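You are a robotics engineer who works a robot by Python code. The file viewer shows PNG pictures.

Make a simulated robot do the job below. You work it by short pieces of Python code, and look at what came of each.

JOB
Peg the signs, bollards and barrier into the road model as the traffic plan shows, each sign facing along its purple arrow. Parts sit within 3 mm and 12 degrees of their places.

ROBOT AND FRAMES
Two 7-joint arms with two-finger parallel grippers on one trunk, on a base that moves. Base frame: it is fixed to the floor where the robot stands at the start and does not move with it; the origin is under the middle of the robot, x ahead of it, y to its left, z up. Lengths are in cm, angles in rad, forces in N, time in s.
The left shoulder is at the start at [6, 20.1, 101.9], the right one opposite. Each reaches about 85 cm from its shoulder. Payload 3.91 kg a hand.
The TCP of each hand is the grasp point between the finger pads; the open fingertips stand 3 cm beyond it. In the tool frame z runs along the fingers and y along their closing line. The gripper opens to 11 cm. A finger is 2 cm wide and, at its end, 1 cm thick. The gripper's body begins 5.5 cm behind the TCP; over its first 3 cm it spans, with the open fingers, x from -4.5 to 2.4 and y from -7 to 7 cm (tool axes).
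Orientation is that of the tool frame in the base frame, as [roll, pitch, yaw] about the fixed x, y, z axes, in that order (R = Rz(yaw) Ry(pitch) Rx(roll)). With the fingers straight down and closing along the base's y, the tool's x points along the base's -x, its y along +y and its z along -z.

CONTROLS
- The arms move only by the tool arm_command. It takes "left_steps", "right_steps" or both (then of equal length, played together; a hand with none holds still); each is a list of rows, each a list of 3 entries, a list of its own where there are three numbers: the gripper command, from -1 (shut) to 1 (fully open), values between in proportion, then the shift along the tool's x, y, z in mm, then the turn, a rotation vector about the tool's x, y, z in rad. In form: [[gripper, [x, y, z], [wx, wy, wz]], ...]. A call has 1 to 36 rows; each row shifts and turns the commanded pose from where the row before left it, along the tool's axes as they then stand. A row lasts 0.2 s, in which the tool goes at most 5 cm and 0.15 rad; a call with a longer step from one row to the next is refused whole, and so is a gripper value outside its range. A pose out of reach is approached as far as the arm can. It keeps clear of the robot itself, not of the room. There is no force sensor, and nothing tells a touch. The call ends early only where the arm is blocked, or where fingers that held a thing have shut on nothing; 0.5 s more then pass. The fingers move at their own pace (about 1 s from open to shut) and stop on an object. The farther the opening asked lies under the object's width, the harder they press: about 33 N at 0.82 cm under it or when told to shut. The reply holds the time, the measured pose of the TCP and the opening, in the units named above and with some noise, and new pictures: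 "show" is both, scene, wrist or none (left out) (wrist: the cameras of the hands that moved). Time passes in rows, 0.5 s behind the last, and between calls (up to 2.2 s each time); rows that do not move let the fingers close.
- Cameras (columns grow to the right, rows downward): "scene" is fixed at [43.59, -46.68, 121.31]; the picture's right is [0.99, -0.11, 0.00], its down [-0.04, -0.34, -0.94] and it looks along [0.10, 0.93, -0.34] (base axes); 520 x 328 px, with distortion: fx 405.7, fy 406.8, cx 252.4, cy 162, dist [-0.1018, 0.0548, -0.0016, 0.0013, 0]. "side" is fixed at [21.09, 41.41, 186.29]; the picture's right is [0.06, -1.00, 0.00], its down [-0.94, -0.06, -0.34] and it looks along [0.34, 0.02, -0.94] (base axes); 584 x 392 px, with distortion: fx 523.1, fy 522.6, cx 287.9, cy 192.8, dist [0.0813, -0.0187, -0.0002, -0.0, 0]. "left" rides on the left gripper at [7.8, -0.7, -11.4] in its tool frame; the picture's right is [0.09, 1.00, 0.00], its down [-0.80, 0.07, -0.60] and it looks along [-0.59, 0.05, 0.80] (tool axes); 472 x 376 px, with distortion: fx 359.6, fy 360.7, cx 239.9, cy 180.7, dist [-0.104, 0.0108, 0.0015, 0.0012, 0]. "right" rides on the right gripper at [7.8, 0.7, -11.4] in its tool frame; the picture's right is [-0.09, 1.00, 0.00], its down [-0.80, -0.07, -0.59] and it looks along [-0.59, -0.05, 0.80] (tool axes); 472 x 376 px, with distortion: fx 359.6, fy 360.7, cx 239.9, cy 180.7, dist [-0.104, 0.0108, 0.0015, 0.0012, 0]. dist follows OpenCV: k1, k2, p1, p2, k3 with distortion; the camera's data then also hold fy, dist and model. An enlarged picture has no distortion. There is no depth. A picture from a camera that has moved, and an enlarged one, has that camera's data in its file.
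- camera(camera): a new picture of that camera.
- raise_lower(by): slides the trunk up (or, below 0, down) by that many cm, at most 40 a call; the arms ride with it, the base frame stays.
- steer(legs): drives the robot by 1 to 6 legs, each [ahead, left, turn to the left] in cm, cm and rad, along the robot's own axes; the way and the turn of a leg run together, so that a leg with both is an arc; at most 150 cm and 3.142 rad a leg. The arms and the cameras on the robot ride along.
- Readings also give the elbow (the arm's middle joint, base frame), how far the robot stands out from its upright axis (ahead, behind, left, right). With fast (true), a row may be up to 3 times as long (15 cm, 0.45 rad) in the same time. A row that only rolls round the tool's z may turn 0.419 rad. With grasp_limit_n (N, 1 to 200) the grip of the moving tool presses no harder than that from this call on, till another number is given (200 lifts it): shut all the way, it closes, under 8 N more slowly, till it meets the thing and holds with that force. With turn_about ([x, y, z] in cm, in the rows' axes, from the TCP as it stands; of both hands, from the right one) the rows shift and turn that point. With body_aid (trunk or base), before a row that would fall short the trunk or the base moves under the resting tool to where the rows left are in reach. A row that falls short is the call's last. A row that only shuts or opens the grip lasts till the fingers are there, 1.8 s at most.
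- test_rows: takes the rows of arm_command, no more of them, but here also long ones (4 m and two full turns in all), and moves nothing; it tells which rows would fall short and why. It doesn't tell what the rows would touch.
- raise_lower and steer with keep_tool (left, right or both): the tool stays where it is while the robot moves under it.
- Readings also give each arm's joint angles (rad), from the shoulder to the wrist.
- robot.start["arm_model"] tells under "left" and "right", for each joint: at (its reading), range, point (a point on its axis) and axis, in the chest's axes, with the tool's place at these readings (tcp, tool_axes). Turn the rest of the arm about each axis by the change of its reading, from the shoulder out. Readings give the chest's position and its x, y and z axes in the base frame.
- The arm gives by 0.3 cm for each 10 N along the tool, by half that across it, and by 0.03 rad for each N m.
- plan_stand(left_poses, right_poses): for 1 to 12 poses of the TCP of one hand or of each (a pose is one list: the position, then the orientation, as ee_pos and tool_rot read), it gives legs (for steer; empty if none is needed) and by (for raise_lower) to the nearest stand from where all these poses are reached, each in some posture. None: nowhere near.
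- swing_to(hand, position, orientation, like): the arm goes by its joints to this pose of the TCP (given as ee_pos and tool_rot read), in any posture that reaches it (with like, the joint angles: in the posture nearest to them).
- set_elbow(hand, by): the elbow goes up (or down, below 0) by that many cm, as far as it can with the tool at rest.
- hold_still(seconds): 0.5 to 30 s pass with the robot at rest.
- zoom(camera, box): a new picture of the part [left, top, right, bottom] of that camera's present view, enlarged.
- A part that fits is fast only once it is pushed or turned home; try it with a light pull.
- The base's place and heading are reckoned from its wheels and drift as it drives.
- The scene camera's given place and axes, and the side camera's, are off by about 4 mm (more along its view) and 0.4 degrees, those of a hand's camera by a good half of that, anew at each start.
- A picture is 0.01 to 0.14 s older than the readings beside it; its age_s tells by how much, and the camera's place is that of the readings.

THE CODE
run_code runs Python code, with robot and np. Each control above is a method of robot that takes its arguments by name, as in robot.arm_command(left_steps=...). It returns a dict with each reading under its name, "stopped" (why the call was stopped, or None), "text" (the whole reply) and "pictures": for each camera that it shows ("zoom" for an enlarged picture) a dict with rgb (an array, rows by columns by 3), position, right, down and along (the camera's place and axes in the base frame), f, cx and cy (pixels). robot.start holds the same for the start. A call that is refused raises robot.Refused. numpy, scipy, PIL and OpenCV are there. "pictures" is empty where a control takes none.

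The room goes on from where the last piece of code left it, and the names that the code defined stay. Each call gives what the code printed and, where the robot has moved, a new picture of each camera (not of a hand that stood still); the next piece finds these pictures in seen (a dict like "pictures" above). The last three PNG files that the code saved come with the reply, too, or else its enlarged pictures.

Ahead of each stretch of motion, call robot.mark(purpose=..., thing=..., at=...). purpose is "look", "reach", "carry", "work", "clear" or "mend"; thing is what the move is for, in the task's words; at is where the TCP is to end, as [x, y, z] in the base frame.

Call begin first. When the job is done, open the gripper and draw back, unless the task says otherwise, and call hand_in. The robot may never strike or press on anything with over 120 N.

Request:
begin()

```text
The code runs in /workdir/runs/start0.
t: 0.0
left_ee_pos: [36.62, 50.65, 102.31]
left_tool_rot: [-3.139, -0.001, 3.14]
left_gripper_width: 11.0
left_joint angles: [0.517, 0.182, -0.113, 1.491, -0.274, 1.271, -0.571]
left_elbow: [11.3, 34.19, 131.97]
right_ee_pos: [30.74, 3.96, 109.97]
right_tool_rot: [3.141, 0.001, -3.14]
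right_gripper_width: 10.99
right_joint angles: [-0.391, 0.445, 0.717, 1.628, -0.443, 1.51, 1.208]
right_elbow: [19.15, -25.38, 132.42]
trunk travel left (down, up): [-46.3, 12.7]
robot x, y, heading: [-0.3, -0.05, -0.002]
stands out: [41.7, 28.7, 57.6, 31.8]
chest position: [0.21, 0.11, 101.88]
chest axes: [[1.0, 0.0, -0.0013], [0.0, 1.0, -0.001], [0.0013, 0.001, 1.0]]
at 0 s; pictures: scene, right, left, side
```

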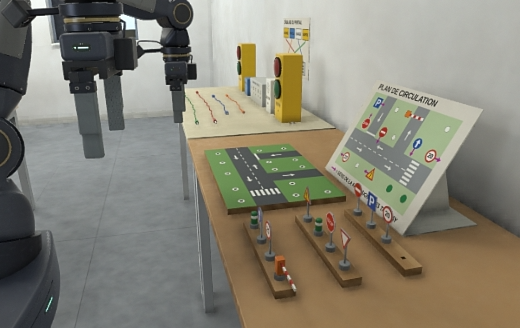

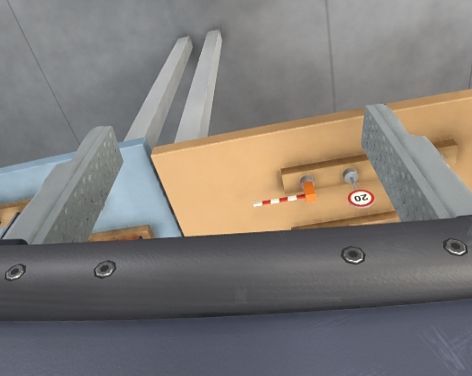

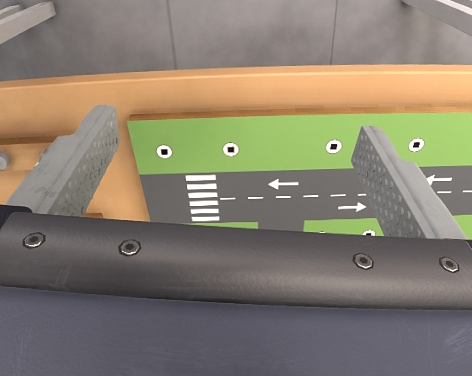

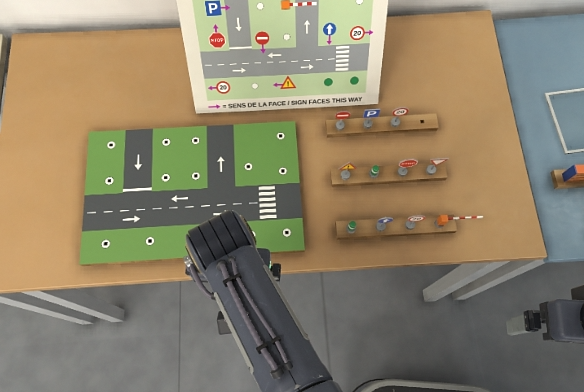

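```python
from PIL import Image
import cv2
print(robot.start.keys())
for k,v in robot.start['pictures'].items():
    print(k,{a:b for a,b in v.items() if a!='rgb'})
print(robot.start['arm_model'])
z1=robot.zoom(camera='scene',box=[320,70,490,240])
z2=robot.zoom(camera='side',box=[175,0,395,120])
z3=robot.zoom(camera='side',box=[315,95,495,245])
for z in (z1,z2,z3):
    print(z['text'], z['pictures']['zoom']['rgb'].shape,{a:b for a,b in z['pictures']['zoom'].items() if a!='rgb'})
```

```text
dict_keys(['stopped', 'text', 't', 'left_ee_pos', 'left_tool_rot', 'left_gripper_width', 'left_joint angles', 'left_elbow', 'right_ee_pos', 'right_tool_rot', 'right_gripper_width', 'right_joint angles', 'right_elbow', 'trunk travel left (down, up)', 'robot x, y, heading', 'stands out', 'chest position', 'chest axes', 'pictures', 'arm_model'])
scene {'position': array([ 43.59, -46.68, 121.31]), 'right': array([ 0.9938, -0.111 ,  0.    ]), 'down': array([-0.0382, -0.342 , -0.9389]), 'along': array([ 0.1042,  0.9331, -0.3441]), 'f': 405.7, 'cx': 252.4, 'cy': 162.0, 'fy': 406.8, 'dist': array([-0.1018,  0.0548, -0.0016,  0.0013,  0.    ]), 'model': 'radial', 'age_s': 0.116}
right {'position': array([ 23.  ,   4.54, 121.48]), 'right': array([8.83e-02, 9.96e-01, 8.00e-04]), 'down': array([ 0.8017, -0.0716,  0.5934]), 'along': array([ 0.5912, -0.0517, -0.8049]), 'f': 359.6, 'cx': 239.9, 'cy': 180.7, 'fy': 360.7, 'dist': array([-0.104 ,  0.0108,  0.0015,  0.0012,  0.    ]), 'model': 'radial', 'age_s': 0.117}
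left {'position': array([ 28.88,  49.9 , 113.77]), 'right': array([-8.94e-02,  9.96e-01,  3.00e-04]), 'down': array([0.8021, 0.0718, 0.5928]), 'along': array([ 0.5905,  0.0532, -0.8054]), 'f': 359.6, 'cx': 239.9, 'cy': 180.7, 'fy': 360.7, 'dist': array([-0.104 ,  0.0108,  0.0015,  0.0012,  0.    ]), 'model': 'radial', 'age_s': 0.105}
side {'position': array([ 21.09,  41.41, 186.29]), 'right': array([ 0.0626, -0.998 ,  0.    ]), 'down': array([-0.9396, -0.0589, -0.3372]), 'along': array([ 0.3365,  0.0211, -0.9414]), 'f': 523.1, 'cx': 287.9, 'cy': 192.8, 'fy': 522.6, 'dist': array([ 0.0813, -0.0187, -0.0002, -0.    ,  0.    ]), 'model': 'radial', 'age_s': 0.117}
{'left': {'at': [0.51662, 0.18204, -0.11327, 1.49069, -0.27349, 1.27043, -0.5709], 'range': [[-2.25147, 2.25147], [-1.46608, 2.05949], [-2.56563, 2.56563], [0.03491, 2.6529], [-2.86234, 2.86234], [-2.00713, 2.00713], [-3.00197, 3.00197]], 'point': [[5.88, 14.53, -15.07], [5.86, 20.03, 0.05], [7.45, 24.3, 9.11], [11.15, 34.24, 30.26], [19.18, 39.4, 27.33], [36.24, 50.36, 21.09], [36.25, 50.36, 14.09]], 'axis': [[-0.0013, 0.3419, 0.9397], [-0.4935, 0.8171, -0.298], [-0.1563, -0.4203, -0.8938], [-0.5871, 0.7673, -0.2582], [-0.8043, -0.5165, 0.2939], [-0.5403, 0.8415, 0.0001], [-0.0016, -0.0011, 1.0]], 'slides': [False, False, False, False, False, False, False], 'tcp': [36.27, 50.38, 0.59], 'tool_axes': [[-1.0, 0.0, -0.0016], [0.0, 1.0, 0.0011], [0.0016, 0.0011, -1.0]]}, 'right': {'at': [-0.3906, 0.44471, 0.71768, 1.62839, -0.44262, 1.51006, 1.20812], 'range': [[-2.25147, 2.25147], [-1.46608, 2.05949], [-2.56563, 2.56563], [0.03491, 2.6529], [-2.86234, 2.86234], [-2.00713, 2.00713], [-3.00197, 3.00197]], 'point': [[5.88, -14.71, -15.1], [5.86, -20.25, 0.01], [9.88, -21.84, 9.18], [19.27, -25.54, 30.58], [22.81, -16.23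, 30.01], [30.34, 3.57, 28.78], [30.36, 3.59, 21.78]], 'axis': [[0.0013, 0.3439, -0.939], [-0.3812, 0.8683, 0.3175], [0.3965, -0.1566, 0.9046], [-0.8364, 0.3446, 0.4263], [0.355, 0.9331, -0.0577], [-0.9347, 0.3555, -0.0014], [0.0024, 0.0022, -1.0]], 'slides': [False, False, False, False, False, False, False], 'tcp': [30.39, 3.62, 8.28], 'tool_axes': [[-1.0, 0.0008, -0.0024], [0.0008, 1.0, 0.0022], [0.0024, 0.0022, -1.0]]}}
1.87 times; it has an f, cx and cy of its own (327, 520, 3) {'position': array([ 43.59, -46.68, 121.31]), 'right': array([ 0.9938, -0.111 ,  0.    ]), 'down': array([-0.0382, -0.342 , -0.9389]), 'along': array([ 0.1042,  0.9331, -0.3441]), 'f': 759.4, 'cx': -7.9, 'cy': 176.4, 'age_s': 0.116}
2.67 times; it has an f, cx and cy of its own (391, 584, 3) {'position': array([ 21.09,  41.41, 186.29]), 'right': array([ 0.0626, -0.998 ,  0.    ]), 'down': array([-0.9396, -0.0589, -0.3372]), 'along': array([ 0.3365,  0.0211, -0.9414]), 'f': 1395.8, 'cx': 299.6, 'cy': 528.2, 'age_s': 0.117}
2.61 times; it has an f, cx and cy of its own (391, 584, 3) {'position': array([ 21.09,  41.41, 186.29]), 'right': array([ 0.0626, -0.998 ,  0.    ]), 'down': array([-0.9396, -0.0589, -0.3372]), 'along': array([ 0.3365,  0.0211, -0.9414]), 'f': 1366.9, 'cx': -10.7, 'cy': 255.0, 'age_s': 0.117}
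at 0 s; pictures: 002_zoom.png, 003_zoom.png, 004_zoom.png
```

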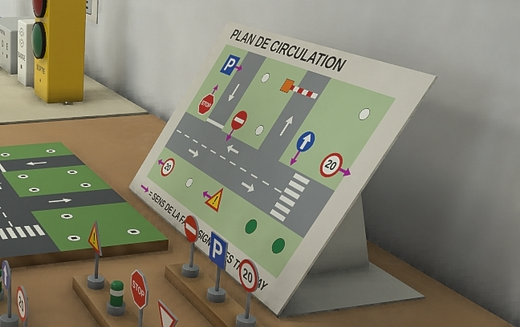

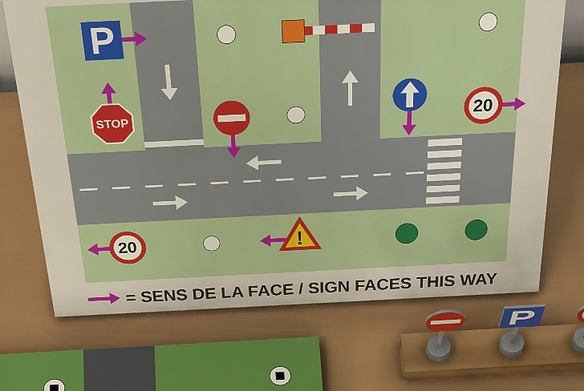

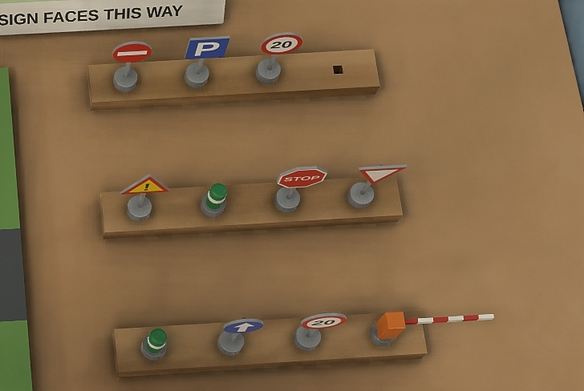

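```python
Z={}
def zm(name,cam,box,scale=2):
    r=robot.zoom(camera=cam,box=box)
    p=r['pictures']['zoom']; Z[name]=p
    im=Image.fromarray(p['rgb']); im=im.resize((im.width*scale,im.height*scale),Image.BICUBIC); im.save(name+'.png')
    print(name,p['f'],p['cx'],p['cy'],p['rgb'].shape)
    return p
zm('sc_r1','scene',[225,200,325,305])
zm('sc_r2','scene',[285,180,375,295])
zm('sc_r3','scene',[335,175,435,280])
```

```text
sc_r1 1240.9 189.8 -116.1 (327, 520, 3)
sc_r2 1132.3 40.1 -50.4 (327, 520, 3)
sc_r3 1230.9 -149.9 -39.7 (327, 520, 3)
at 0 s; pictures: sc_r1.png, sc_r2.png, sc_r3.png
```

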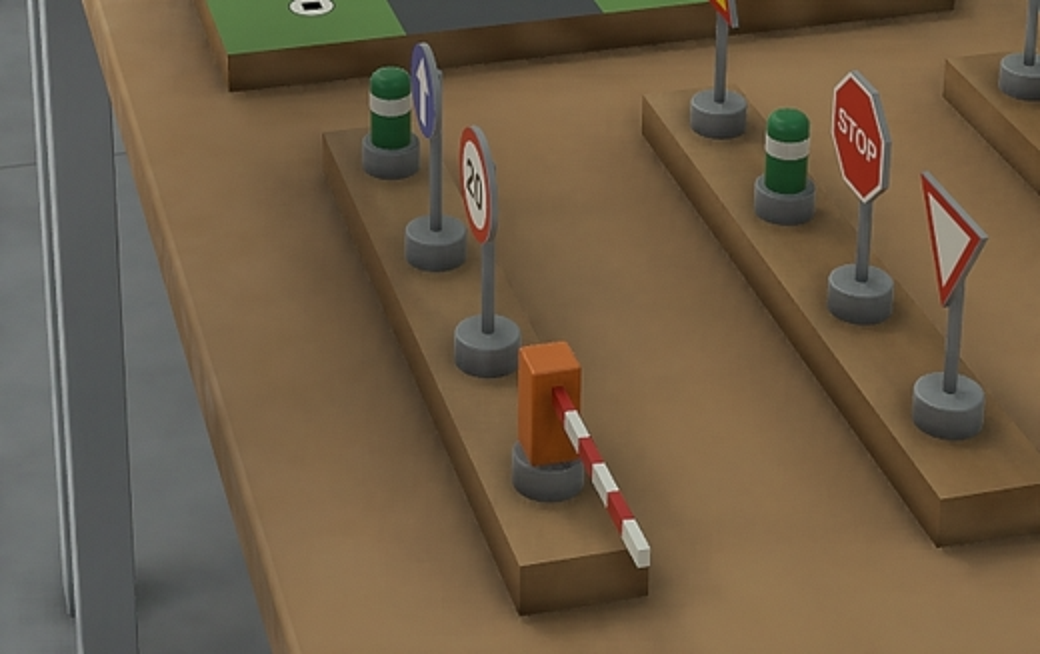

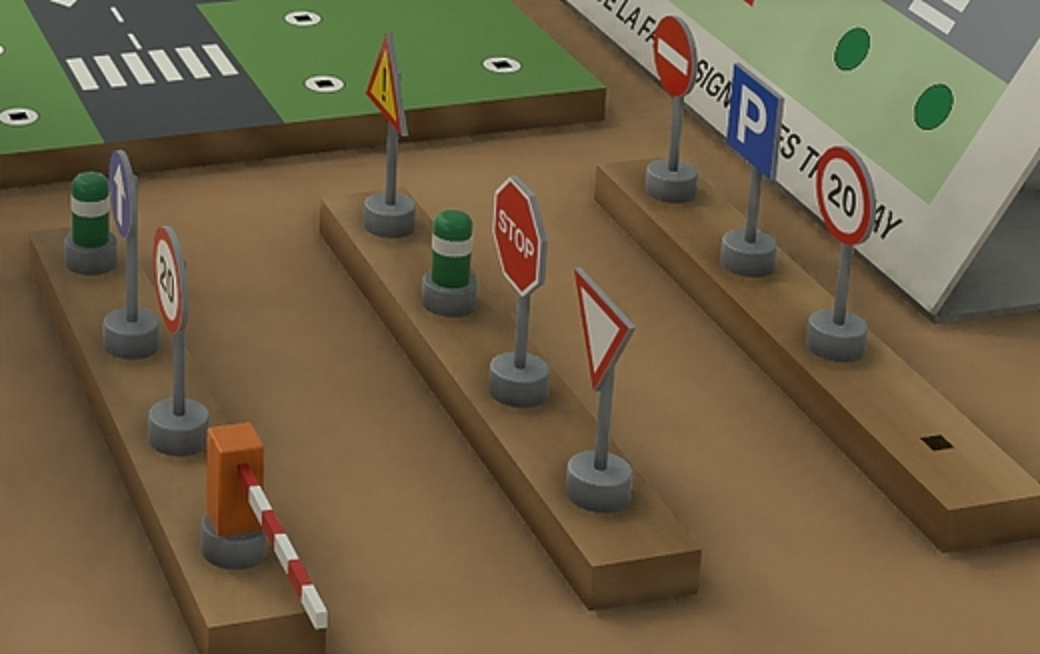

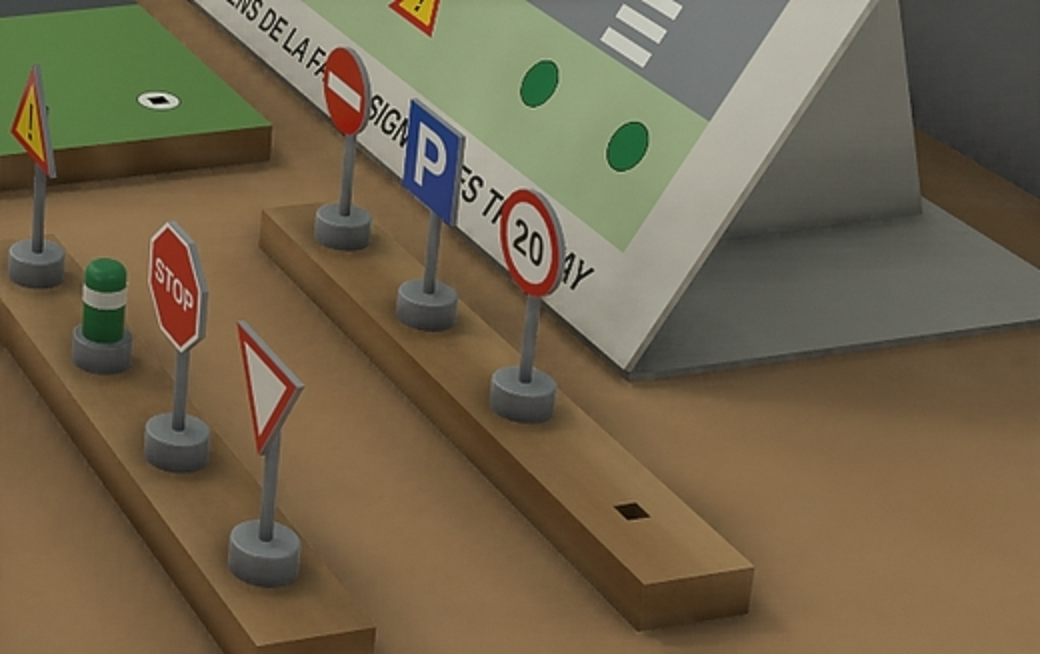

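```python
zm('sc_b','scene',[200,140,355,220])
zm('sd_b','side',[75,115,310,270])
zm('lf_b','left',[110,100,470,250])
```

```text
sc_b 1352.0 175.4 103.0 (327, 520, 3)
sd_b 1314.9 528.4 196.4 (391, 584, 3)
lf_b 453.3 167.3 196.0 (376, 472, 3)
at 0 s; pictures: sc_b.png, sd_b.png, lf_b.png
```

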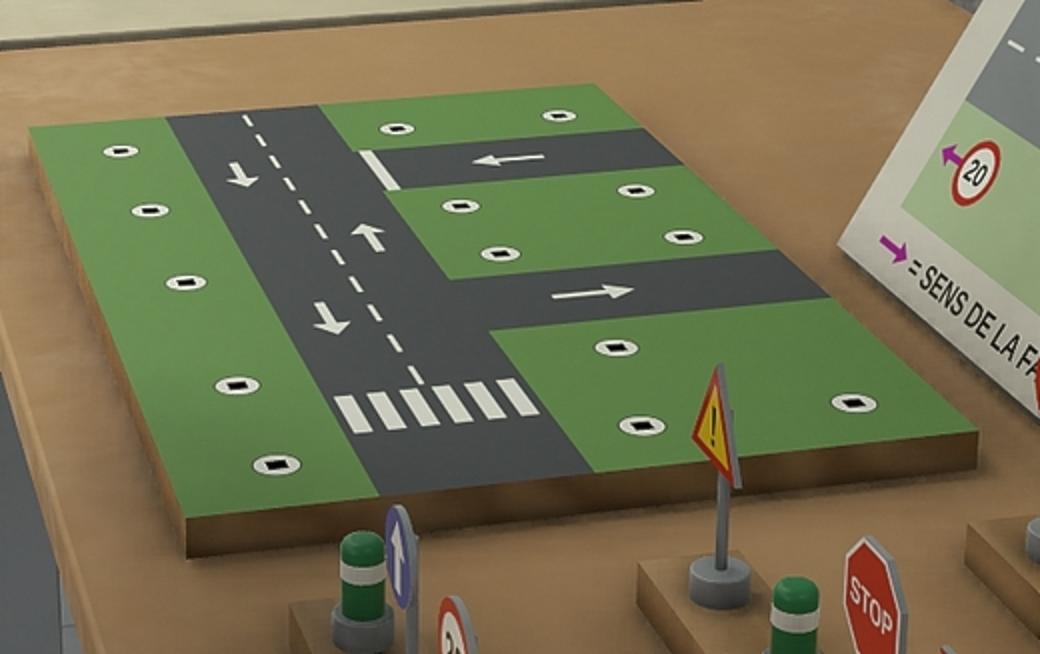

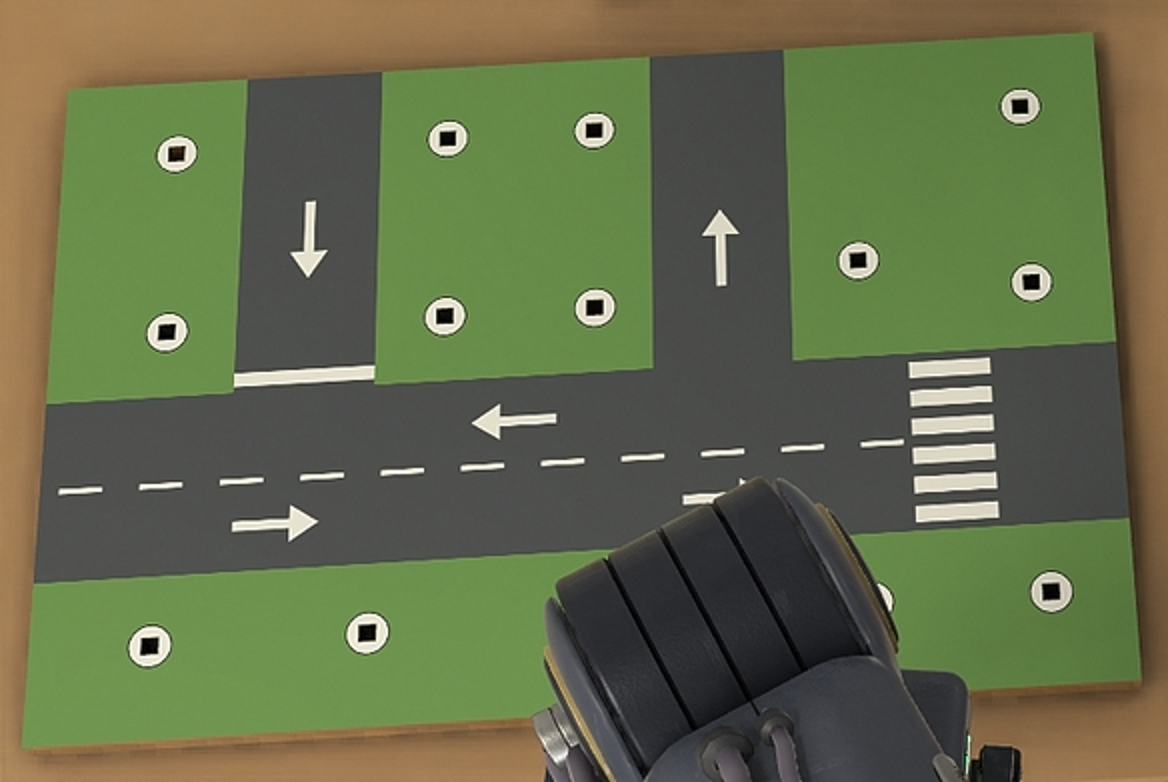

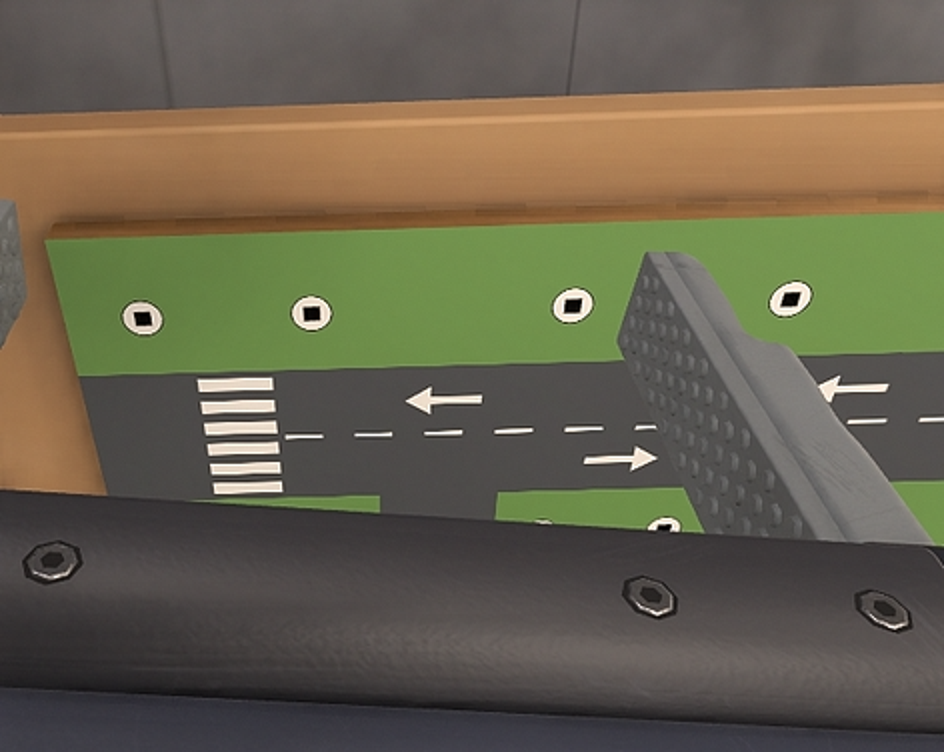

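```python
from scipy.spatial.transform import Rotation as Rot
from scipy.optimize import least_squares
def camR(p): return np.array([p['right'],p['down'],p['along']]).T
def undist(p,uv):
    uv=np.array(uv,float).reshape(-1,2)
    fy=p.get('fy',p['f'])
    if 'dist' in p:
        K=np.array([[p['f'],0,p['cx']],[0,fy,p['cy']],[0,0,1]])
        return cv2.undistortPointsIter(uv.reshape(-1,1,2),K,np.array(p['dist']),None,None,(3,50,1e-10)).reshape(-1,2)
    return np.c_[(uv[:,0]-p['cx'])/p['f'],(uv[:,1]-p['cy'])/fy]
def ray(p,uv):
    n=undist(p,uv)[0]; d=camR(p)@np.array([n[0],n[1],1]); return np.array(p['position']),d/np.linalg.norm(d)
def tri(rays):
    A=np.zeros((3,3));b=np.zeros(3)
    for o,d in rays:
        M=np.eye(3)-np.outer(d,d);A+=M;b+=M@o
    X=np.linalg.solve(A,b)
    return X,[float(np.linalg.norm(np.cross(X-o,d))) for o,d in rays]
def s2(uv,s=2): return (np.array(uv,float)+0.5)/s-0.5
holes_sd={'P':(177,154),'e1':(448,138),'bar':(594,131),'e2':(1020,106),'stop':(167,332),'noentry':(445,316),'e3':(595,307),'arrow':(858,260),'t20r':(1031,282),'t20l':(150,646),'e4':(367,633),'b2':(1051,592)}
holes_sc={'P':(559,116),'e1':(636,190),'bar':(684,237),'e2':(854,403),'stop':(397,129),'noentry':(461,206),'e3':(501,254),'arrow':(616,347),'t20r':(642,426),'t20l':(120,151),'e4':(150,211),'warn':(186,283),'b1':(237,385),'b2':(276,465)}
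holes_lf={'b2':(142,318),'b1':(312,313),'warn':(573,305),'e4':(791,299)}
np.set_printoptions(precision=3,suppress=True,linewidth=160)
for k in holes_sc:
    rs=[ray(Z['sc_b'],s2(holes_sc[k]))]
    if k in holes_sd: rs.append(ray(Z['sd_b'],s2(holes_sd[k])))
    if k in holes_lf: rs.append(ray(Z['lf_b'],s2(holes_lf[k])))
    print(k,*tri(rs))
zm('sd_r1','side',[330,195,490,250]);zm('sd_r2','side',[325,145,455,195]);zm('sd_r3','side',[320,100,445,145])
```

```text
P [69.039 84.488 77.482] [0.031362229832535546, 0.0313622298325445]
e1 [70.488 72.241 77.727] [0.02653058175704898, 0.026530581757044876]
bar [71.268 65.655 77.77 ] [0.059944765223055814, 0.05994476522305973]
e2 [73.567 46.396 78.059] [0.03500579696837126, 0.035005796968378286]
stop [60.441 83.427 77.444] [0.031759152857162874, 0.031759152857146394]
noentry [61.897 71.177 77.65 ] [0.03692752242620617, 0.036927522426201974]
e3 [62.707 64.57  77.737] [0.0376306247186008, 0.03763062471860687]
arrow [65.578 53.097 77.96 ] [0.02195551923800596, 0.021955519238016825]
t20r [64.984 45.33  78.014] [0.02275716802322957, 0.022757168023221763]
t20l [46.249 81.643 77.404] [0.04208694839869979, 0.04208694839868778]
e4 [47.55  72.405 77.775] [0.25120822622335665, 0.2846433812684218, 0.4956004059790211]
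warn [48.83  62.547 77.981] [0.323549564666802, 0.32354956466680396]
b1 [50.182 50.737 78.259] [0.29129681869061513, 0.2912968186906082]
b2 [50.95  43.282 78.336] [0.2319589450131718, 0.33920184413306326, 0.4426219359914556]
sd_r1 1936.4 -155.7 85.7 (391, 584, 3)
sd_r2 2373.5 -168.4 299.1 (391, 584, 3)
sd_r3 2465.2 -150.8 525.7 (391, 584, 3)
at 0 s; pictures: sd_r1.png, sd_r2.png, sd_r3.png
```

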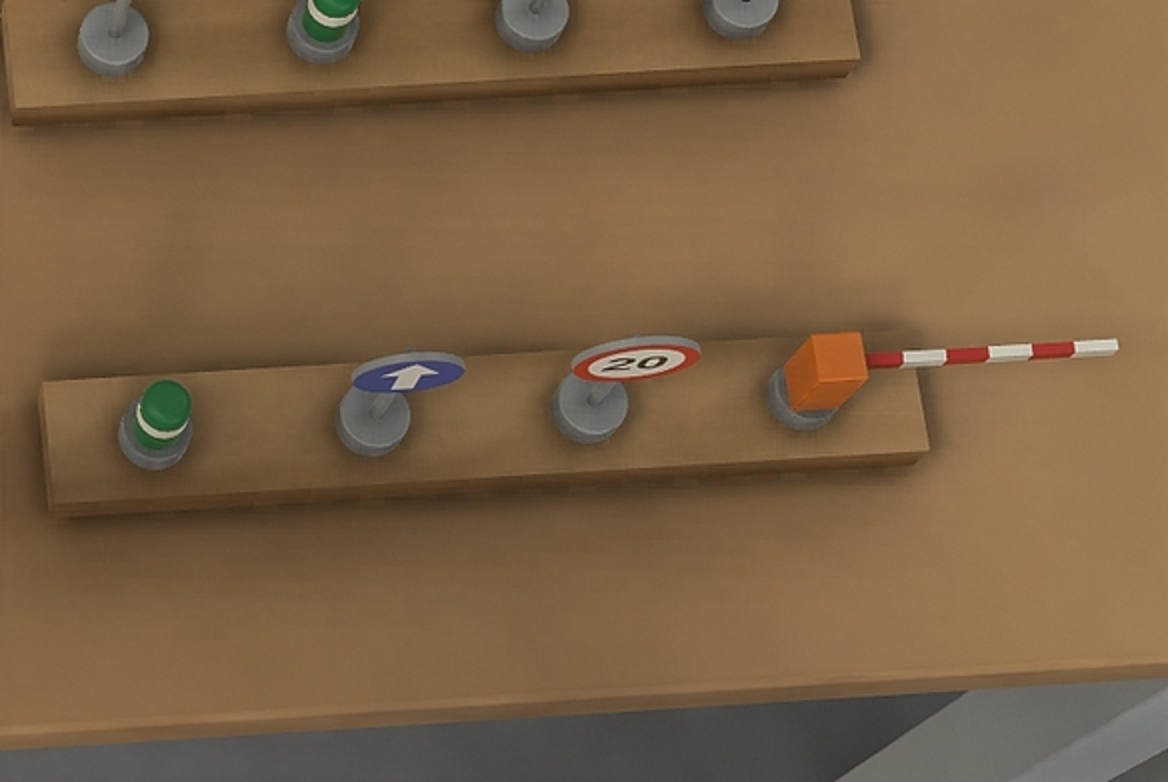

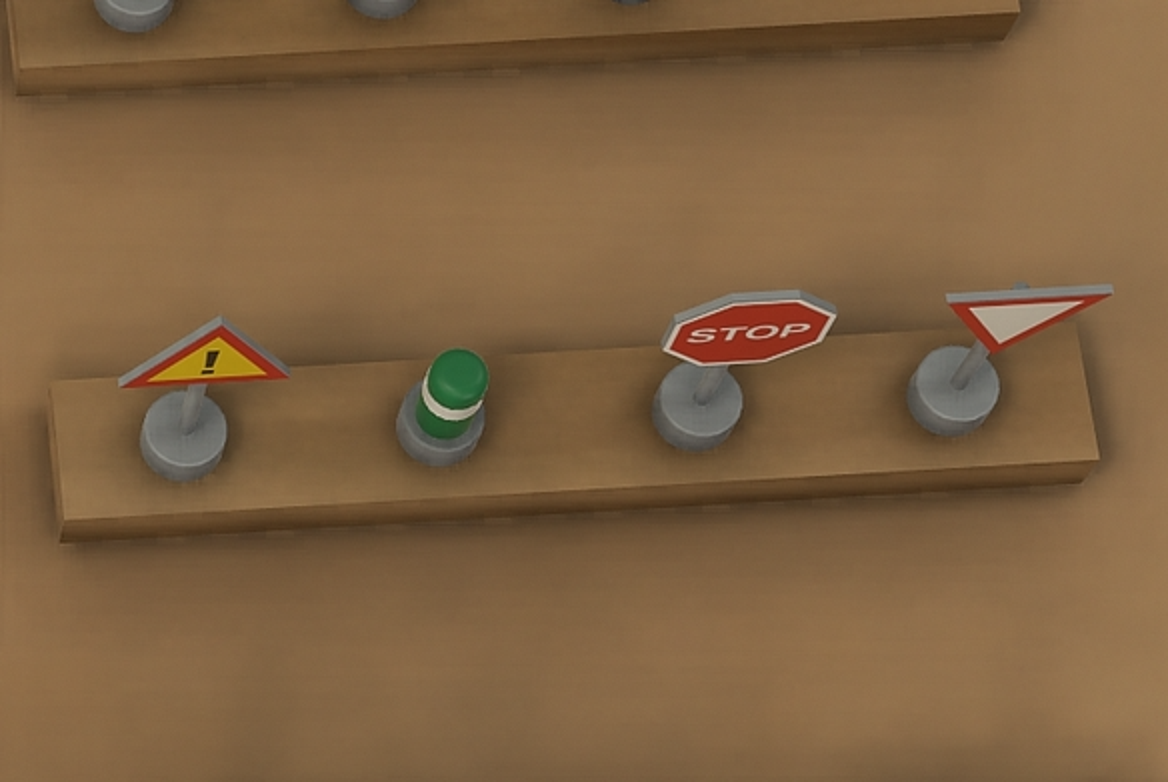

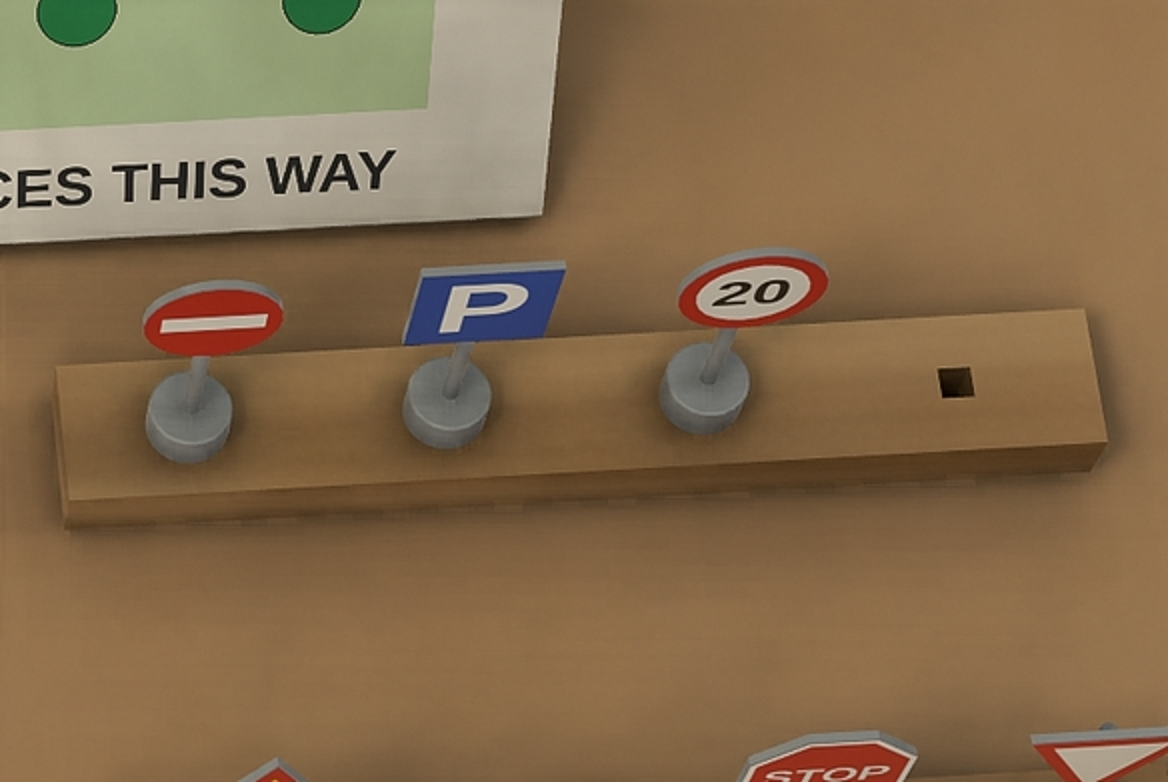

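```python
OBS=[]  # (pic name, cam, point name, uv)
def add(pic,cam,d,s=2):
    for k,uv in d.items(): OBS.append((pic,cam,k,s2(uv,s)))
add('sd_b','side',{'h_'+k:v for k,v in holes_sd.items()})
add('sc_b','scene',{'h_'+k:v for k,v in holes_sc.items()})
add('lf_b','left',{'h_'+k:v for k,v in holes_lf.items()})
add('sd_b','side',{'h_cFL':(69,89),'h_cFR':(1094,32),'h_cNR':(1141,680),'h_cNL':(22,748)})
add('sc_b','scene',{'h_cFL':(596,84),'h_cFR':(978,430),'h_cNR':(186,517),'h_cNL':(29,128)})
add('lf_b','left',{'h_cNR':(46,240)})
add('sd_r1','side',{'r_1NL':(51,505),'r_1NR':(930,449),'r_1FR':(908,329),'f_arrow':(375,413),'f_20a':(592,402)})
add('sc_r1','scene',{'r_1NL':(323,133),'r_1NR':(520,567),'r_1FR':(648,553),'f_arrow':(435,230),'f_20a':(487,331)})
add('sd_r2','side',{'r_2NL':(64,521),'r_2NR':(1100,459),'f_warn':(184,429),'f_stop':(699,399),'f_yield':(955,384)})
add('sc_r2','scene',{'r_2NL':(321,198),'r_2NR':(593,567),'f_warn':(390,204),'f_stop':(519,367),'f_yield':(599,468)})
add('sd_r3','side',{'r_3NL':(68,501),'r_3NR':(1108,441),'r_3FR':(1085,309),'r_3hole':(956,383),'f_noentry':(189,408),'f_P':(449,393),'f_20b':(707,379)})
add('sc_r3','scene',{'r_3NL':(262,210),'r_3NR':(644,585),'r_3FR':(753,568),'r_3hole':(631,511),'f_noentry':(344,214),'f_P':(428,292),'f_20b':(524,381)})
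add('sd_r3','side',{'x_Ptl':(421,277),'x_Ptr':(565,269),'x_Pbl':(405,346),'x_Pbr':(546,337),'x_20bc':(753,292),'x_nec':(214,323)})
add('sc_r3','scene',{'x_Ptl':(411,101),'x_Ptr':(460,137),'x_Pbl':(404,187),'x_Pbr':(451,227),'x_20bc':(529,243),'x_nec':(344,92)})
add('sd_r1','side',{'x_barNL':(817,381),'x_barNR':(868,378),'x_barFR':(862,333),'x_barFL':(812,336),'x_b1top':(166,402),'x_bartip':(1116,345)})
add('sc_r1','scene',{'x_barNL':(520,347),'x_barNR':(532,370),'x_barFR':(580,365),'x_barFL':(567,342),'x_b1top':(390,73),'x_bartip':(644,550)})
def corr_cam(p,cam,c):
    # c: 6 params in camera axes
    R=camR(p); u,_,vt=np.linalg.svd(R); R=u@vt
    return np.array(p['position'])+R@c[:3], R@Rot.from_rotvec(c[3:]).as_matrix()
def ba():
    names=sorted({o[2] for o in OBS})
    X0={n:tri([ray(Z[o[0]],o[3]) for o in OBS if o[2]==n])[0] for n in names}
    cams=['scene','side','left']
    x0=np.r_[np.zeros(18),78,78,79,np.concatenate([X0[n] for n in names])]
    nn=[undist(Z[o[0]],o[3])[0] for o in OBS]
    def res(x):
        C={c:x[6*i:6*i+6] for i,c in enumerate(cams)}
        zs=dict(h=x[18],r=x[19],f=x[20]); P={n:x[21+3*i:24+3*i] for i,n in enumerate(names)}
        r=[]
        for o,n in zip(OBS,nn):
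            p=Z[o[0]]; t,R=corr_cam(p,o[1],C[o[1]]); q=R.T@(P[o[2]]-t)
            r+=list((q[:2]/q[2]-n)*p['f']/0.5)
        for c in cams:
            s=1 if c!='left' else .55
            r+=list(C[c][:3]/(np.array([.3,.3,.5])*s))+list(C[c][3:]/(0.005*s))
        for n in names:
            if n[0] in zs: r.append((P[n][2]-zs[n[0]])/0.01)
        return np.array(r)
    s=least_squares(res,x0,loss='soft_l1')
    x=s.x
    return {c:x[6*i:6*i+6] for i,c in enumerate(cams)},{n:x[21+3*i:24+3*i] for i,n in enumerate(names)},s
C,P,s=ba()
print(C,s.cost)
for n in P: print(n,P[n])
```

```text
{'scene': array([ 0.151,  0.024,  0.154,  0.011, -0.004,  0.008]), 'side': array([ 0.206, -0.197,  0.142, -0.   ,  0.   ,  0.004]), 'left': array([ 0.051, -0.076, -0.226,  0.001,  0.   ,  0.002])} 23.38880503538323
f_20a [53.725 17.535 80.288]
f_20b [77.685 20.447 80.287]
f_P [76.942 26.626 80.288]
f_arrow [53.002 23.691 80.288]
f_noentry [76.184 32.832 80.288]
f_stop [65.707 19.007 80.286]
f_warn [64.205 31.359 80.287]
f_yield [66.461 12.843 80.285]
h_P [68.482 83.473 79.374]
h_arrow [65.149 52.713 79.375]
h_b1 [49.673 50.828 79.375]
h_b2 [50.586 43.313 79.374]
h_bar [70.731 65.025 79.374]
h_cFL [71.42  88.875 79.373]
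h_cFR [76.924 42.972 79.375]
h_cNL [41.496 85.236 79.373]
h_cNR [47.07  39.4   79.374]
h_e1 [69.961 71.516 79.375]
h_e2 [73.051 46.069 79.373]
h_e3 [62.282 63.981 79.374]
h_e4 [47.132 71.76  79.374]
h_noentry [61.473 70.468 79.374]
h_stop [60.012 82.447 79.374]
h_t20l [46.04  80.73  79.375]
h_t20r [64.563 45.04  79.373]
h_warn [48.271 62.27  79.374]
r_1FR [56.703  8.14  79.291]
r_1NL [50.078 32.716 79.292]
r_1NR [53.153  7.701 79.295]
r_2NL [62.058 34.097 79.294]
r_2NR [65.119  9.158 79.295]
r_3FR [80.632 11.059 79.294]
r_3NL [74.04  35.582 79.293]
r_3NR [77.089 10.633 79.294]
r_3hole [78.446 14.251 79.296]
x_20bc [77.288 20.364 85.341]
x_Pbl [76.344 28.117 83.654]
x_Pbr [76.724 24.853 83.715]
x_Ptl [76.362 28.192 86.9  ]
x_Ptr [76.732 24.944 86.973]
x_b1top [52.225 29.908 82.905]
x_barFL [55.101 12.055 83.276]
x_barFR [55.218 10.702 83.403]
x_barNL [53.783 11.969 83.28 ]
x_barNR [53.896 10.6   83.424]
x_bartip [55.471  3.463 82.79 ]
x_nec [75.766 32.714 85.327]
at 0 s; pictures: none, as the robot has not moved
```

```python
YAW=0.121
def Rt(theta): return Rot.from_euler('z',theta+YAW).as_matrix()@np.diag([-1.,1,-1])
def pose(p,theta): return [float(a) for a in p]+[float(a) for a in Rot.from_matrix(Rt(theta)).as_euler('xyz')]
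h=np.pi/2
def at(n,z): return [P[n][0],P[n][1],z]
poses=[pose(at('f_P',86.5),-h),pose(at('h_P',86.5),0),pose(at('f_20b',86.5),-h),pose(at('f_20b',97),-h),pose(at('h_P',97),0),pose(at('h_stop',86.5),h),pose(at('h_t20l',86.5),0),pose([54.5,11.3,84],h),pose(at('h_bar',84),h),pose(at('h_b2',84),0),pose(at('h_b1',97),0),pose(at('f_20a',86.5),h)]
for kw in ('left_poses','right_poses'):
    r=robot.plan_stand(**{kw:poses}); print(kw,r['text'])
r=robot.camera(camera='left'); print(r.keys(), r['text'])
zm('a','scene',[0,0,260,328]); zm('b','side',[200,200,584,392]); zm('c','side',[0,150,300,392])
```

```text
left_poses legs: [[22.5, 22.5, 0.0]]
by: 10.0
right_poses legs: [[15.0, 60.0, 0.0], [0.0, 0.0, 0.524]]
by: 10.0
dict_keys(['stopped', 'text', 'taken', 'pictures']) taken
a 388.6 269.9 161.0 (327, 520, 3)
b 810.1 135.7 84.7 (391, 584, 3)
c 853.1 481.6 69.8 (391, 584, 3)
at 0 s; pictures: scene, side, a.png, b.png, c.png
```

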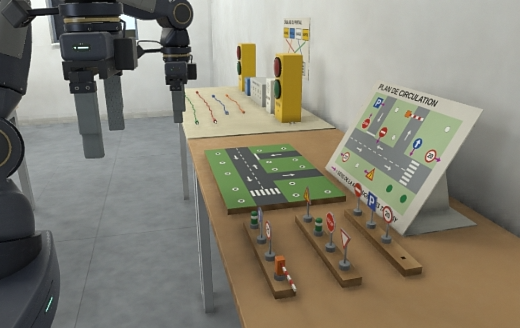

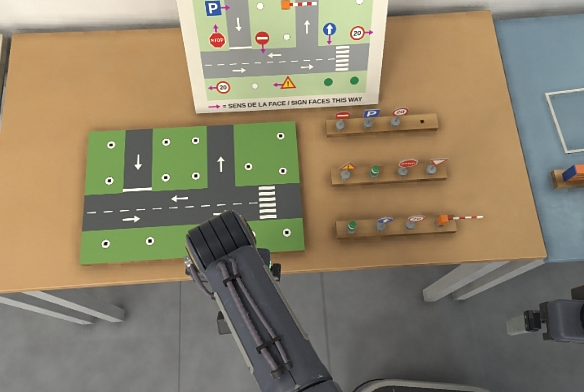

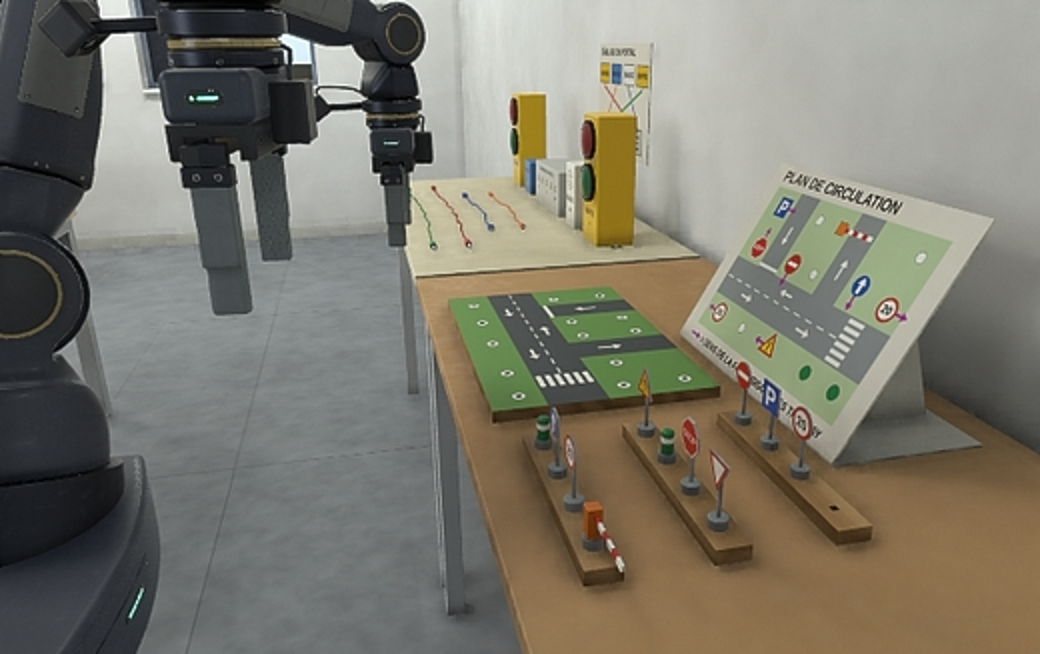

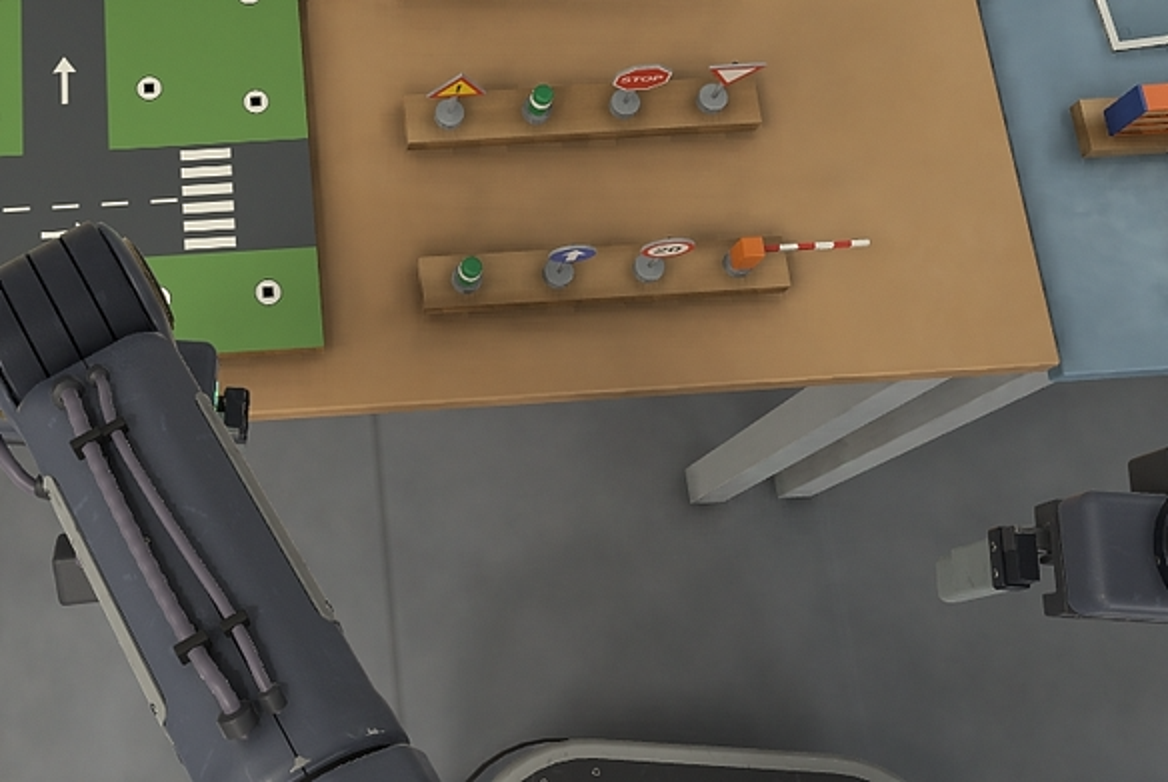

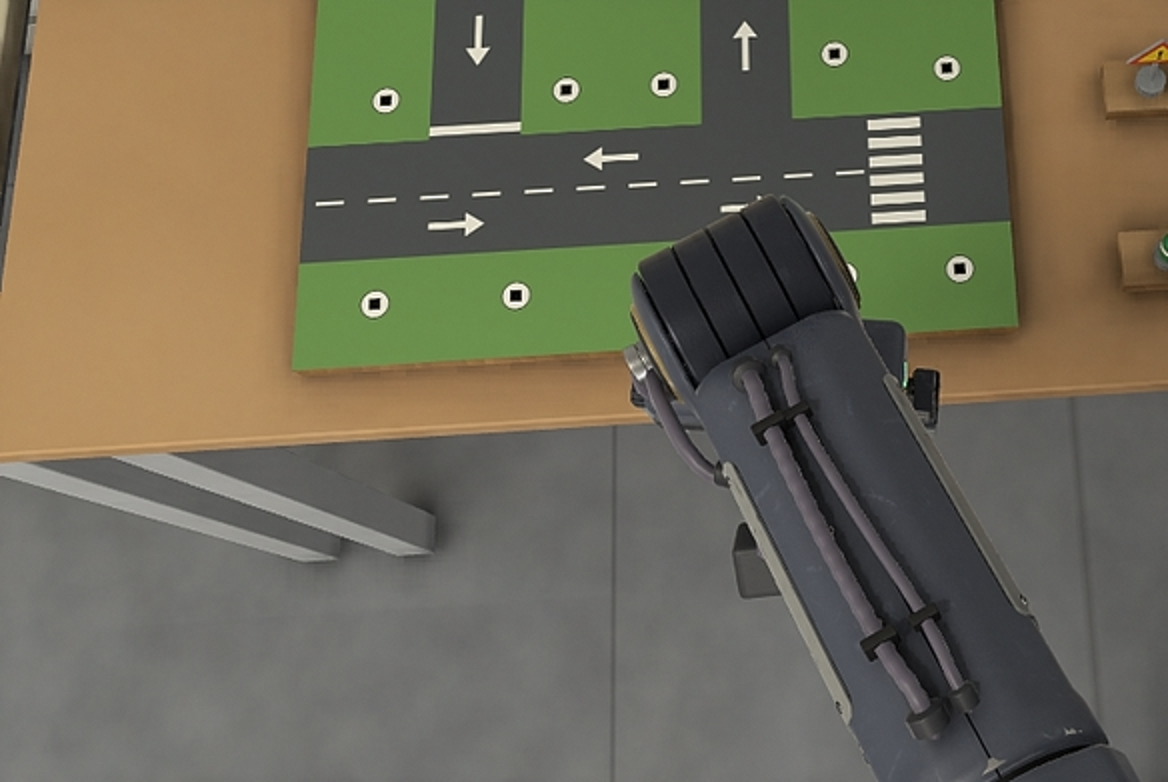

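```python
def cray(pic,cam,uv,s=2):
    p=Z[pic]; t,R=corr_cam(p,cam,C[cam]); n=undist(p,s2(uv,s))[0]; d=R@np.r_[n,1]; return t,d/np.linalg.norm(d)
def onz(r,z): o,d=r; return o+d*(z-o[2])/d[2]
print('legR',onz(cray('b','side',(692,502)),0),'legL',onz(cray('c','side',(434,552)),0))
print('edge',onz(cray('b','side',(1058,362)),77.6),onz(cray('c','side',(0,456)),77.6))
print('plan low corner',onz(cray('sd_r3','side',(542,214)),77.8),onz(cray('sc_r3','scene',(626,371)),77.8))
AM=robot.start['arm_model']['right']
def fk(q,am=AM):
    T=np.eye(4); pts=[]
    for i in range(7):
        a=np.array(am['axis'][i]);a/=np.linalg.norm(a);p=np.array(am['point'][i])
        pts.append((T@np.r_[p,1])[:3])
        R=Rot.from_rotvec(a*(q[i]-am['at'][i])).as_matrix()
        M=np.eye(4);M[:3,:3]=R;M[:3,3]=p-R@p;T=T@M
    return (T@np.r_[am['tcp'],1])[:3],T[:3,:3]@np.array(am['tool_axes']).T,pts
def ik(p,R,base,q0):
    Rb=Rot.from_euler('z',base[3]).as_matrix(); pc=Rb.T@(np.array(p)-np.array(base[:3])); Rc=Rb.T@R
    lo,hi=np.array(AM['range']).T
    def f(q):
        a,b,_=fk(q); return np.r_[a-pc,20*Rot.from_matrix(b@Rc.T).as_rotvec(),0.05*(q-q0)[:6]]
    s=least_squares(f,np.clip(q0,lo+.01,hi-.01),bounds=(lo,hi)); return s.x,np.linalg.norm(s.fun[:6]),Rb@fk(s.x)[2][3]+base[:3]
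q0=np.array(AM['at'])
for base in ([11.5,60,101.9,0.4],[11.5,60,109.9,0.4]):
    print(base)
    for ps in poses:
        q,e,el=ik(ps[:3],Rot.from_euler('xyz',ps[3:]).as_matrix(),np.array(base),q0); print(np.array(ps[:3]),q,round(e,3),el)
```

```text
legR [50.578 -4.697  0.   ] legL [37.872 99.036  0.   ]
edge [ 49.355 -10.765  77.6  ] [ 35.263 103.416  77.6  ]
plan low corner [83.349 24.012 77.8  ] [83.536 24.732 77.8  ]
[11.5, 60, 101.9, 0.4]
[76.942 26.626 86.5  ] [ 0.747  0.725  0.165  1.119 -0.436  1.125  1.371] 0.0 [ 48.869  28.84  120.435]
[68.482 83.473 86.5  ] [-0.209  1.227  0.361  0.84  -0.693  1.314  0.894] 0.0 [ 52.558  57.836 114.912]
[77.685 20.447 86.5  ] [ 0.847  0.791  0.192  0.938 -0.426  1.209  1.233] 0.0 [ 49.186  26.713 118.046]
[77.685 20.447 97.   ] [ 0.803  0.686  0.222  0.804 -0.422  1.452  1.21 ] 0.0 [ 47.585  27.793 121.18 ]
[68.482 83.473 97.   ] [-0.276  1.135  0.399  0.692 -0.668  1.548  0.846] 0.0 [ 50.779  57.792 118.219]
[60.012 82.447 86.5  ] [-0.225  1.064  0.388  1.254 -0.725  1.154 -0.44 ] 0.0 [ 51.076  55.35  119.62 ]
[46.04 80.73 86.5 ] [-0.316  0.93   0.476  1.695 -0.801  1.001  1.528] 0.0 [ 48.1    54.53  123.816]
[54.5 11.3 84. ] [ 1.078  0.402 -0.159  1.657 -0.087  0.76  -2.453] 0.0 [ 38.931  26.119 127.116]
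[70.731 65.025 84.   ] [ 0.125  0.914  0.296  1.351 -0.691  1.044 -0.828] 0.0 [ 53.202  44.524 120.178]
[50.586 43.313 84.   ] [ 0.406  0.269  0.055  2.324 -0.717  0.538  0.545] 0.0 [ 38.017  33.43  131.288]
[49.673 50.828 97.   ] [ 0.119  0.014  0.217  2.177 -0.415  1.028  0.607] 0.0 [ 29.744  33.044 133.622]
[53.725 17.535 86.5  ] [ 0.9    0.262 -0.222  1.845 -0.149  0.731 -2.301] 0.0 [ 36.627  29.46  130.215]
[11.5, 60, 109.9, 0.4]
[76.942 26.626 86.5  ] [ 0.782  0.861  0.16   1.129 -0.476  0.98   1.393] 0.0 [ 51.076  28.1   124.385]
[68.482 83.473 86.5  ] [-0.174  1.346  0.327  0.851 -0.721  1.177  0.906] 0.0 [ 53.584  58.815 118.977]
[77.685 20.447 86.5  ] [ 0.878  0.92   0.188  0.949 -0.457  1.068  1.248] 0.0 [ 50.892  25.92  122.021]
[77.685 20.447 97.   ] [ 0.837  0.759  0.196  0.92  -0.42   1.261  1.228] 0.0 [ 48.7    26.981 127.022]
[68.482 83.473 97.   ] [-0.222  1.198  0.371  0.82  -0.685  1.364  0.886] 0.0 [ 52.165  57.661 123.898]
[60.012 82.447 86.5  ] [-0.201  1.198  0.335  1.262 -0.785  1.007 -0.409] 0.0 [ 52.527  57.163 123.674]
[46.04 80.73 86.5 ] [-0.308  1.092  0.395  1.704 -0.939  0.846  1.614] 0.0 [ 49.859  57.686 127.684]
[54.5 11.3 84. ] [ 1.18   0.584 -0.058  1.646 -0.156  0.587 -2.399] 0.0 [ 41.355  22.539 130.467]
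[70.731 65.025 84.   ] [ 0.15   1.062  0.246  1.34  -0.753  0.9   -0.796] 0.0 [ 55.461  45.948 123.897]
[50.586 43.313 84.   ] [ 0.481  0.565  0.029  2.31  -1.268  0.346  1.045] 0.001 [ 46.421  33.573 133.844]
[49.673 50.828 97.   ] [ 0.216  0.213  0.225  2.288 -0.608  0.746  0.757] 0.0 [ 36.149  34.534 140.412]
[53.725 17.535 86.5  ] [ 1.032  0.457 -0.112  1.854 -0.202  0.525 -2.258] 0.0 [ 40.528  25.913 134.   ]
at 0 s; pictures: none, as the robot has not moved
```

```python
SIZE={'scene':(520,328),'side':(584,392),'left':(472,376),'right':(472,376)}
INTR={k:v for k,v in robot.start['pictures'].items()}
def proj_raw(cam,t,R,X):
    p=INTR[cam]; q=(np.atleast_2d(X)-t)@R
    K=np.array([[p['f'],0,p['cx']],[0,p['fy'],p['cy']],[0,0,1]])
    return cv2.projectPoints(q.reshape(-1,1,3),np.zeros(3),np.zeros(3),K,np.array(p['dist']))[0].reshape(-1,2)
def proj(p,t,R,X):
    q=(np.atleast_2d(X)-t)@R
    if 'dist' in p:
        K=np.array([[p['f'],0,p['cx']],[0,p['fy'],p['cy']],[0,0,1]])
        return cv2.projectPoints(q.reshape(-1,1,3),np.zeros(3),np.zeros(3),K,np.array(p['dist']))[0].reshape(-1,2)
    return np.c_[q[:,0]/q[:,2]*p['f']+p['cx'],q[:,1]/q[:,2]*p['f']+p['cy']]
def zoom_at(cam,t,R,X,k=6):
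    u,v=proj_raw(cam,t,R,X)[0]; W,H=SIZE[cam]; w,hh=W/k/2,H/k/2
    u=min(max(u,w),W-w); v=min(max(v,hh),H-hh)
    return robot.zoom(camera=cam,box=[float(u-w),float(v-hh),float(u+w),float(v+hh)])['pictures']['zoom']
Rb=Rot.from_euler('z',YAW).as_matrix()
def rectify(p,t,R,X,half=1.5,n=151,A=None):
    A=Rb if A is None else A
    g=np.linspace(-half,half,n); a,b=np.meshgrid(g,g)   # columns: -y of board, rows: -x
    W=X+(-b.ravel())[:,None]*A[:,0]+(-a.ravel())[:,None]*A[:,1]
    uv=proj(p,t,R,W).astype(np.float32)
    return cv2.remap(p['rgb'],uv[:,0].reshape(n,n),uv[:,1].reshape(n,n),cv2.INTER_CUBIC),W.reshape(n,n,3)
HN=[n for n in P if n.startswith('h_') and not n.startswith('h_c')]
FIX={}
tiles=[]
for cam in ('side','scene'):
    t,R=corr_cam(INTR[cam],cam,C[cam]); row=[]
    for n in HN:
        p=zoom_at(cam,t,R,P[n]); FIX[cam,n]=p; row.append(rectify(p,t,R,P[n])[0])
    tiles+= [np.hstack(row[:7]),np.hstack(row[7:])]
Image.fromarray(np.vstack(tiles)).save('holes.png')
ey=Rb[:,1]; ex=Rb[:,0]
P['f_b1']=P['f_arrow']+6.2*ey; P['f_bar']=P['f_20a']-6.2*ey; P['f_b2']=(P['f_warn']+P['f_stop'])/2
FN=[n for n in P if n.startswith('f_')]
for cam in ('side','scene'):
    t,R=corr_cam(INTR[cam],cam,C[cam])
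    for n in FN+['r_3hole']: FIX[cam,n]=zoom_at(cam,t,R,P[n]+[0,0,2.7])
Image.fromarray(np.vstack([np.hstack([FIX['scene',n]['rgb'] for n in r]) for r in (['f_arrow','f_20a'],['f_warn','f_bar'],['f_b1','f_stop'])])).save('parts.png')
Image.fromarray(FIX['side','h_t20l']['rgb']).resize((1168,782),Image.BICUBIC).save('h1.png')
```

```text
at 0 s; pictures: holes.png, parts.png, h1.png
```

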